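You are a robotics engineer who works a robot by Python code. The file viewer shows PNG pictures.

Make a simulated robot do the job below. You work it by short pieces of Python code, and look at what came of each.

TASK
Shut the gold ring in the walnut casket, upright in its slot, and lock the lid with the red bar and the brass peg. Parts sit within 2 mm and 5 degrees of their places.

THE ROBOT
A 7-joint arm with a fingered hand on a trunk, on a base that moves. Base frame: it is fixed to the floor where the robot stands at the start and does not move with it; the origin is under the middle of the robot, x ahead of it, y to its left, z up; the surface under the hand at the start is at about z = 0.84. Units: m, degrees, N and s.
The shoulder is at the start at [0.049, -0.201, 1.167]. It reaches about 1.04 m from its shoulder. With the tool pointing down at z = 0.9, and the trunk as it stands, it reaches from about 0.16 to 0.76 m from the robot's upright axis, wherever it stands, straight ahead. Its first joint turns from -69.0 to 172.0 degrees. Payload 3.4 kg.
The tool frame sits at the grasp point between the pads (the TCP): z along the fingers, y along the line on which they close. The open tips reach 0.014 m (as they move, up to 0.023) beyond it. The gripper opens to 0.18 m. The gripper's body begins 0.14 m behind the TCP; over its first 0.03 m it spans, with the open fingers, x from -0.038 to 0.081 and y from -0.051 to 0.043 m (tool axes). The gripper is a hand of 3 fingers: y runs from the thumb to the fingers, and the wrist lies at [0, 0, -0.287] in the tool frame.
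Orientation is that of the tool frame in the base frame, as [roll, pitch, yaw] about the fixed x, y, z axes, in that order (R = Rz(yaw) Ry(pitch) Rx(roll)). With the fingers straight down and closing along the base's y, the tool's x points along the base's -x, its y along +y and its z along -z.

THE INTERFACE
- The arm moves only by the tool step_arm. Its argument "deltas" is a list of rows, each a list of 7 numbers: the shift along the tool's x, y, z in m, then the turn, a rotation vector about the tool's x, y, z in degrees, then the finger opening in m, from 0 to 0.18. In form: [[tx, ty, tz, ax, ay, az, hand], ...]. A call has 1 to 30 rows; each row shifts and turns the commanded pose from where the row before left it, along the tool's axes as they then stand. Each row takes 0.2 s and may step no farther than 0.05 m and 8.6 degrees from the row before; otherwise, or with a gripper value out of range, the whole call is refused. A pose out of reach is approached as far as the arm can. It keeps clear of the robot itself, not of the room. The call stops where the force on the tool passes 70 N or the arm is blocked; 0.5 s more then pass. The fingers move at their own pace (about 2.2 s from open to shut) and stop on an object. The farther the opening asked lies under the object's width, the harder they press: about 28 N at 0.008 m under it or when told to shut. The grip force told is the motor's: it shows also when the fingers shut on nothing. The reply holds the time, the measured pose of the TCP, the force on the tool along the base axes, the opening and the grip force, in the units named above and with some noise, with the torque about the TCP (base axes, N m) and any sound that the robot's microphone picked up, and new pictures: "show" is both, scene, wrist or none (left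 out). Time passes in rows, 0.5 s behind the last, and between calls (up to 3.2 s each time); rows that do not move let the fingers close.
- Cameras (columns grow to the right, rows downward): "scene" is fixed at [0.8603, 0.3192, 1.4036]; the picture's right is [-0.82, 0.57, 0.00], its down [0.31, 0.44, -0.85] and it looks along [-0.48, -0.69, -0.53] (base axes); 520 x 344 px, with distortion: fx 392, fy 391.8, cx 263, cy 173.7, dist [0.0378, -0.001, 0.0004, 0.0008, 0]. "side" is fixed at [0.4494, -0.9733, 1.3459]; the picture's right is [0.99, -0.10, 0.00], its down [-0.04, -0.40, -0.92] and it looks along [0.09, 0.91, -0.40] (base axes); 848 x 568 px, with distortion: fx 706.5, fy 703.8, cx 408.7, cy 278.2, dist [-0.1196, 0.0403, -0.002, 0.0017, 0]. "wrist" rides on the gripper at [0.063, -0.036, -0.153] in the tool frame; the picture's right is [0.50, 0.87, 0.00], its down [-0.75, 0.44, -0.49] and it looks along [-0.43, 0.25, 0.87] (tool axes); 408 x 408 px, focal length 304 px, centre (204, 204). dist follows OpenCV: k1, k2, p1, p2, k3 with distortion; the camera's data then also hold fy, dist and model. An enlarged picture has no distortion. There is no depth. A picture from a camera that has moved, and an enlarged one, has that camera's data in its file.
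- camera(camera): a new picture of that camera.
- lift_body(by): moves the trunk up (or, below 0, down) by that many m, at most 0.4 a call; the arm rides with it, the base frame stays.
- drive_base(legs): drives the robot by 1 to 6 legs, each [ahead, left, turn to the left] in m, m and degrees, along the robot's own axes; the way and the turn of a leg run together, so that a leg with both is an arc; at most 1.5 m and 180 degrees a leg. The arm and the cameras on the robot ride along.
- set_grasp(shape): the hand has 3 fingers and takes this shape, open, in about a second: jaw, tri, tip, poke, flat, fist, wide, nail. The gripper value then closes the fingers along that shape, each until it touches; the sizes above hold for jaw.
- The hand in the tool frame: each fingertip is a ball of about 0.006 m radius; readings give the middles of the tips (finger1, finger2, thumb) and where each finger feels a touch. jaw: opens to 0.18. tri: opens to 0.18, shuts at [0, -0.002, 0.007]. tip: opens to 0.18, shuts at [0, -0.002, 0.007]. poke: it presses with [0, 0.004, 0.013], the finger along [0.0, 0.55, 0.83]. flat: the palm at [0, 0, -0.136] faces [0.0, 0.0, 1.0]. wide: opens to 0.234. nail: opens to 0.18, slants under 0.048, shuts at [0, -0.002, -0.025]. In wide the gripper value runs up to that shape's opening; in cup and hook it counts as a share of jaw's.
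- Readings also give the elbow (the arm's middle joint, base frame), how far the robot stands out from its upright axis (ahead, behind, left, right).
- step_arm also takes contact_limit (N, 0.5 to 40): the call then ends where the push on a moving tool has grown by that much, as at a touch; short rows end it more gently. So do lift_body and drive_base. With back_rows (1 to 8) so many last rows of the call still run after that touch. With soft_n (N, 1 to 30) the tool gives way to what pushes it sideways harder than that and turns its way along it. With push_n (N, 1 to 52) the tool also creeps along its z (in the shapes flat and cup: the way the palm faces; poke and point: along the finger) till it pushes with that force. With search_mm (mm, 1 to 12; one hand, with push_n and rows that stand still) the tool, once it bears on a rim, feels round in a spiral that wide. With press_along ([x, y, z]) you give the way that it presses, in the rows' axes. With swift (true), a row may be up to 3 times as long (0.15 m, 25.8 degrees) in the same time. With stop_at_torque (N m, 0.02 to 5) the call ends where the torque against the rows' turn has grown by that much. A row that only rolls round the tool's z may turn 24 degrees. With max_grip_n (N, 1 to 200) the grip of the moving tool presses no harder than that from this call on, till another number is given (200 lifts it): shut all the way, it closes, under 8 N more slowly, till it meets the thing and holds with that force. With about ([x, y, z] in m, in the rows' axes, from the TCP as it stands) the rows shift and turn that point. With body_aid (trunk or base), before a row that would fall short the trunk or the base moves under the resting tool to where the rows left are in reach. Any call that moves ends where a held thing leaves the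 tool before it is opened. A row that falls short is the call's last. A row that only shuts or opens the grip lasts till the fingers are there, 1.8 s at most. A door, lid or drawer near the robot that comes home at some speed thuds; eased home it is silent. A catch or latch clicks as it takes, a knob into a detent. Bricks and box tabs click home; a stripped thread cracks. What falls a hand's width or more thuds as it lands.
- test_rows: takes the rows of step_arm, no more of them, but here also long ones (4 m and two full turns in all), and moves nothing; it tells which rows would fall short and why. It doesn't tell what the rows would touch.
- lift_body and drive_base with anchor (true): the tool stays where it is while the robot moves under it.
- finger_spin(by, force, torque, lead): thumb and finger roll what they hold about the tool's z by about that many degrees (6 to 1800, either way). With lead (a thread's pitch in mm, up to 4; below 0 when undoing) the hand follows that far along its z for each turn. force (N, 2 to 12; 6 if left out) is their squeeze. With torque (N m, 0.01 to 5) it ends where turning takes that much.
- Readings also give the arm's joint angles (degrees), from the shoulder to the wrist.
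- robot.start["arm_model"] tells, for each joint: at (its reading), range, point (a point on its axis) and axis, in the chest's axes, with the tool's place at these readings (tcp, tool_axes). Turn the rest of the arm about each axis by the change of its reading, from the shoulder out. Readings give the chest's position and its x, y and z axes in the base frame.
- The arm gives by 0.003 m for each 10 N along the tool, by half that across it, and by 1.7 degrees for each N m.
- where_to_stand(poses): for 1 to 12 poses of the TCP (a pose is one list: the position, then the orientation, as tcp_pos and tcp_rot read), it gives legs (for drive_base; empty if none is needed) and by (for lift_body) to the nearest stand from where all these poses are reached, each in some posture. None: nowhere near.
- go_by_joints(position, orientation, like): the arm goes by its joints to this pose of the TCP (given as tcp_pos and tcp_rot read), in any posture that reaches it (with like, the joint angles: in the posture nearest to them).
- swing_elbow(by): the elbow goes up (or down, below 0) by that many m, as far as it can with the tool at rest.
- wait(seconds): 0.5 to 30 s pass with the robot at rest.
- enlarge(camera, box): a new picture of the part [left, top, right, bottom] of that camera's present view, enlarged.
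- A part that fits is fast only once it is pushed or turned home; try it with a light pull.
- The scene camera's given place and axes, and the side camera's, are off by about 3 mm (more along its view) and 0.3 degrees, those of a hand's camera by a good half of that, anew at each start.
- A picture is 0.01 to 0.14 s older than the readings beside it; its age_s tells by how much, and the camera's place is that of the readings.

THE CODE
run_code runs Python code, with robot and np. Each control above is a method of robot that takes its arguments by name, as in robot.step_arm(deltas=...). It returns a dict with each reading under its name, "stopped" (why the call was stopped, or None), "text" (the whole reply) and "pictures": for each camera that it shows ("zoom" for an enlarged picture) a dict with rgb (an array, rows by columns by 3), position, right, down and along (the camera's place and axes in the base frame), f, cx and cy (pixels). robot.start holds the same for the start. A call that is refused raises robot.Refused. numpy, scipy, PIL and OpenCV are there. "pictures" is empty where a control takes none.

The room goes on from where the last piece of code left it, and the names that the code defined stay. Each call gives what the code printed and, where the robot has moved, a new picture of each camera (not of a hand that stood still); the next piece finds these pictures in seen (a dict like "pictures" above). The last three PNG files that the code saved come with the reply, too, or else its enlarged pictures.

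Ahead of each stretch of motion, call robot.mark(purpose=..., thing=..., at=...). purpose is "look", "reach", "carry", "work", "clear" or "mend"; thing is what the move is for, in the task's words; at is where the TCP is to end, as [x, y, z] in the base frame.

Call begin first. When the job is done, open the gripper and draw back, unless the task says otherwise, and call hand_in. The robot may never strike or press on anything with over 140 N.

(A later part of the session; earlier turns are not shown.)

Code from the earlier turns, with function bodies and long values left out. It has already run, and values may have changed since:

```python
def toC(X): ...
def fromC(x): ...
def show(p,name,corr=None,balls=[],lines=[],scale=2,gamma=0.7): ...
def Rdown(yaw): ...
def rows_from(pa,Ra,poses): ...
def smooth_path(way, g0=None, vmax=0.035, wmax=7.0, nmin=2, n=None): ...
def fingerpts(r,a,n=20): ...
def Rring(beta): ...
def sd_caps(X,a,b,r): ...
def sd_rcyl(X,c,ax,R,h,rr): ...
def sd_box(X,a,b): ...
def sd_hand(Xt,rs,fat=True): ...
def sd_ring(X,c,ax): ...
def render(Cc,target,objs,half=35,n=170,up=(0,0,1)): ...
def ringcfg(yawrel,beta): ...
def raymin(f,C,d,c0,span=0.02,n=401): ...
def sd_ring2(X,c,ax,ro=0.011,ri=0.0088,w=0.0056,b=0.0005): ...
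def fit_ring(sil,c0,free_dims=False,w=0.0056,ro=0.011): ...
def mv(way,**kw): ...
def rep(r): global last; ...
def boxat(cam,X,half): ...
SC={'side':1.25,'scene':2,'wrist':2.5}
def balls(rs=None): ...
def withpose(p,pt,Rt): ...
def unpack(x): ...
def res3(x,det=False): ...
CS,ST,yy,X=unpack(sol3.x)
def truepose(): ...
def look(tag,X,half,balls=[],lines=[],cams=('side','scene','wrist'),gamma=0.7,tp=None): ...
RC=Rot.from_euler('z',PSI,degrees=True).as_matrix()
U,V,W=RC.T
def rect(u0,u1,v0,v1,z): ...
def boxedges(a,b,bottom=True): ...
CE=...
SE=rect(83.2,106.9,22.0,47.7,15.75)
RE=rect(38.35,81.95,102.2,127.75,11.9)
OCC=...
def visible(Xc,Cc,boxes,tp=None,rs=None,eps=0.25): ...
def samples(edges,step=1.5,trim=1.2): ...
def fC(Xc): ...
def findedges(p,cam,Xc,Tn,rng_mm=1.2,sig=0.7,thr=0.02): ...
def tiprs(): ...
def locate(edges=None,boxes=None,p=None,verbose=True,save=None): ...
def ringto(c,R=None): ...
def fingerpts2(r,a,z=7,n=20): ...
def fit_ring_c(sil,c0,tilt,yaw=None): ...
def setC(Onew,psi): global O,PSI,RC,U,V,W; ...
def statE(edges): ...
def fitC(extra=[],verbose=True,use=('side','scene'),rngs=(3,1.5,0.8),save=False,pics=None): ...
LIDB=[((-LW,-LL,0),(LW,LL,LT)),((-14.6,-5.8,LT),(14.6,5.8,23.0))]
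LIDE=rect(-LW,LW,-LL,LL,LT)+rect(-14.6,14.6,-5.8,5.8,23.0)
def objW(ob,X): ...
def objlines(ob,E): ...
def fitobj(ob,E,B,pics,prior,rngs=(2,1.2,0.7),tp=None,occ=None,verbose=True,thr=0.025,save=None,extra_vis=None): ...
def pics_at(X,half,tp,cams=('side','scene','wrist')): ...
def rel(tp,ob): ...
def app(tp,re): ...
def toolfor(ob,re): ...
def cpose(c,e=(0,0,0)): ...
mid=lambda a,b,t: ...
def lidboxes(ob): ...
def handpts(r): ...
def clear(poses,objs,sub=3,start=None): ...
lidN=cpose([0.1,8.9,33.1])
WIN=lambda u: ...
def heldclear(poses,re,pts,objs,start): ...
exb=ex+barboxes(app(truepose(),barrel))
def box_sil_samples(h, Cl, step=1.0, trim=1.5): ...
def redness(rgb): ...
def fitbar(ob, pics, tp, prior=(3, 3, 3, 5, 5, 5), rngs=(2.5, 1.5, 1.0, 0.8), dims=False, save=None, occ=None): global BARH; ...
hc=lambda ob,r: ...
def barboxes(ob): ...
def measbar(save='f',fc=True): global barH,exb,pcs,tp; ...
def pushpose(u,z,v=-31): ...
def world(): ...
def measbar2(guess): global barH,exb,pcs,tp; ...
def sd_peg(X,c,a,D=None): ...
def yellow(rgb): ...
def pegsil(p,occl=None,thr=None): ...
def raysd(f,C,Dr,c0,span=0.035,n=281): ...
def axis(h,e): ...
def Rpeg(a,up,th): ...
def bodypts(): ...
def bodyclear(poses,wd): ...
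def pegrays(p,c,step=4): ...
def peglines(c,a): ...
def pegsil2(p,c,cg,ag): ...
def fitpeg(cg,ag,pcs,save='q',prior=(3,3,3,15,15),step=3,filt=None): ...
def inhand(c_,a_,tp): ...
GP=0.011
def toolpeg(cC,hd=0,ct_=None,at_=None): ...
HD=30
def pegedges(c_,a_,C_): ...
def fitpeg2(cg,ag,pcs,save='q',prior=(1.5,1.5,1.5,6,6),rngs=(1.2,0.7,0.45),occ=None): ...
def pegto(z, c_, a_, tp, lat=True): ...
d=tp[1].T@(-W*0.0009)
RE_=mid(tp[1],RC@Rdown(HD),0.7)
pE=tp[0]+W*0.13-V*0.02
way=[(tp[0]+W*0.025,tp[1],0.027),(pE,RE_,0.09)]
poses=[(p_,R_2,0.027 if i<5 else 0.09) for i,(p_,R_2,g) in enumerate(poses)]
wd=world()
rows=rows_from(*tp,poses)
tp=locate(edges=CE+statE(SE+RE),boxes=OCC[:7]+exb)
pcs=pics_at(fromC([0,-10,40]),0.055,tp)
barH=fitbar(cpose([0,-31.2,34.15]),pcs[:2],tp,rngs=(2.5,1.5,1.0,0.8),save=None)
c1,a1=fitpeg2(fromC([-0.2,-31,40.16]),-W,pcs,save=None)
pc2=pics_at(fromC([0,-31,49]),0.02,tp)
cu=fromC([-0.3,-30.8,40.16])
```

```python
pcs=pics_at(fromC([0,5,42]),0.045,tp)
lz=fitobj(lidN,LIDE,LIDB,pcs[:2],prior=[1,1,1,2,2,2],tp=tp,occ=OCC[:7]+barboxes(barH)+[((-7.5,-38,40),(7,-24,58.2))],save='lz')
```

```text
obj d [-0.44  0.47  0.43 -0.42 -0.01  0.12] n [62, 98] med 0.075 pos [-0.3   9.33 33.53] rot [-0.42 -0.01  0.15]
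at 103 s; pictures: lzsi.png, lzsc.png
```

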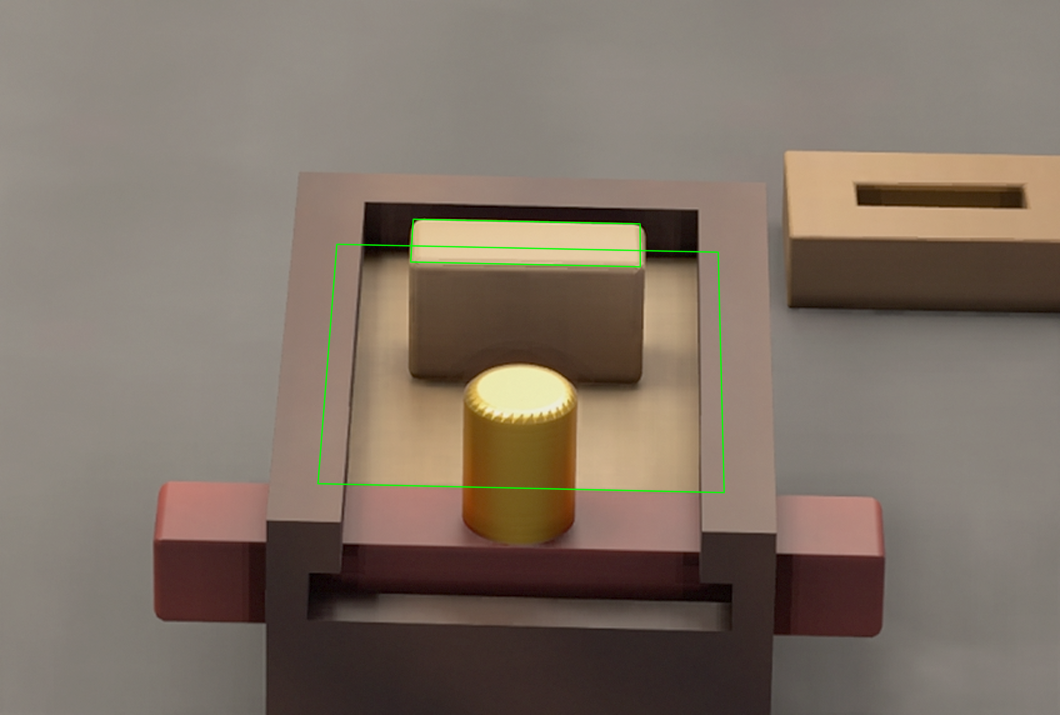

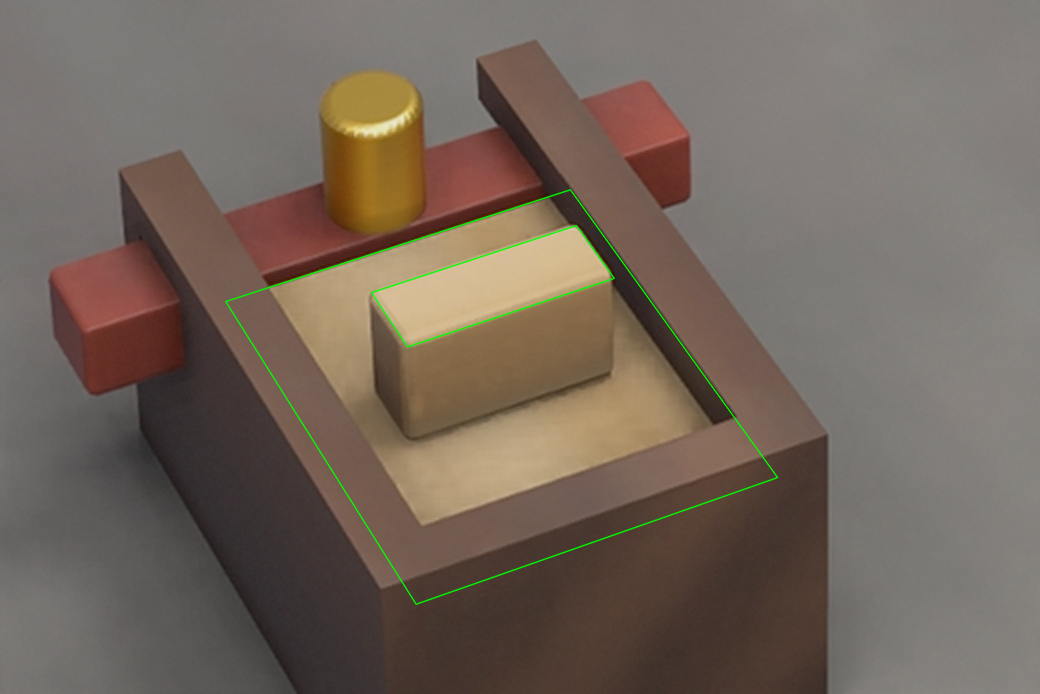

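Request:
hand_in()

```text
Handed in.
```

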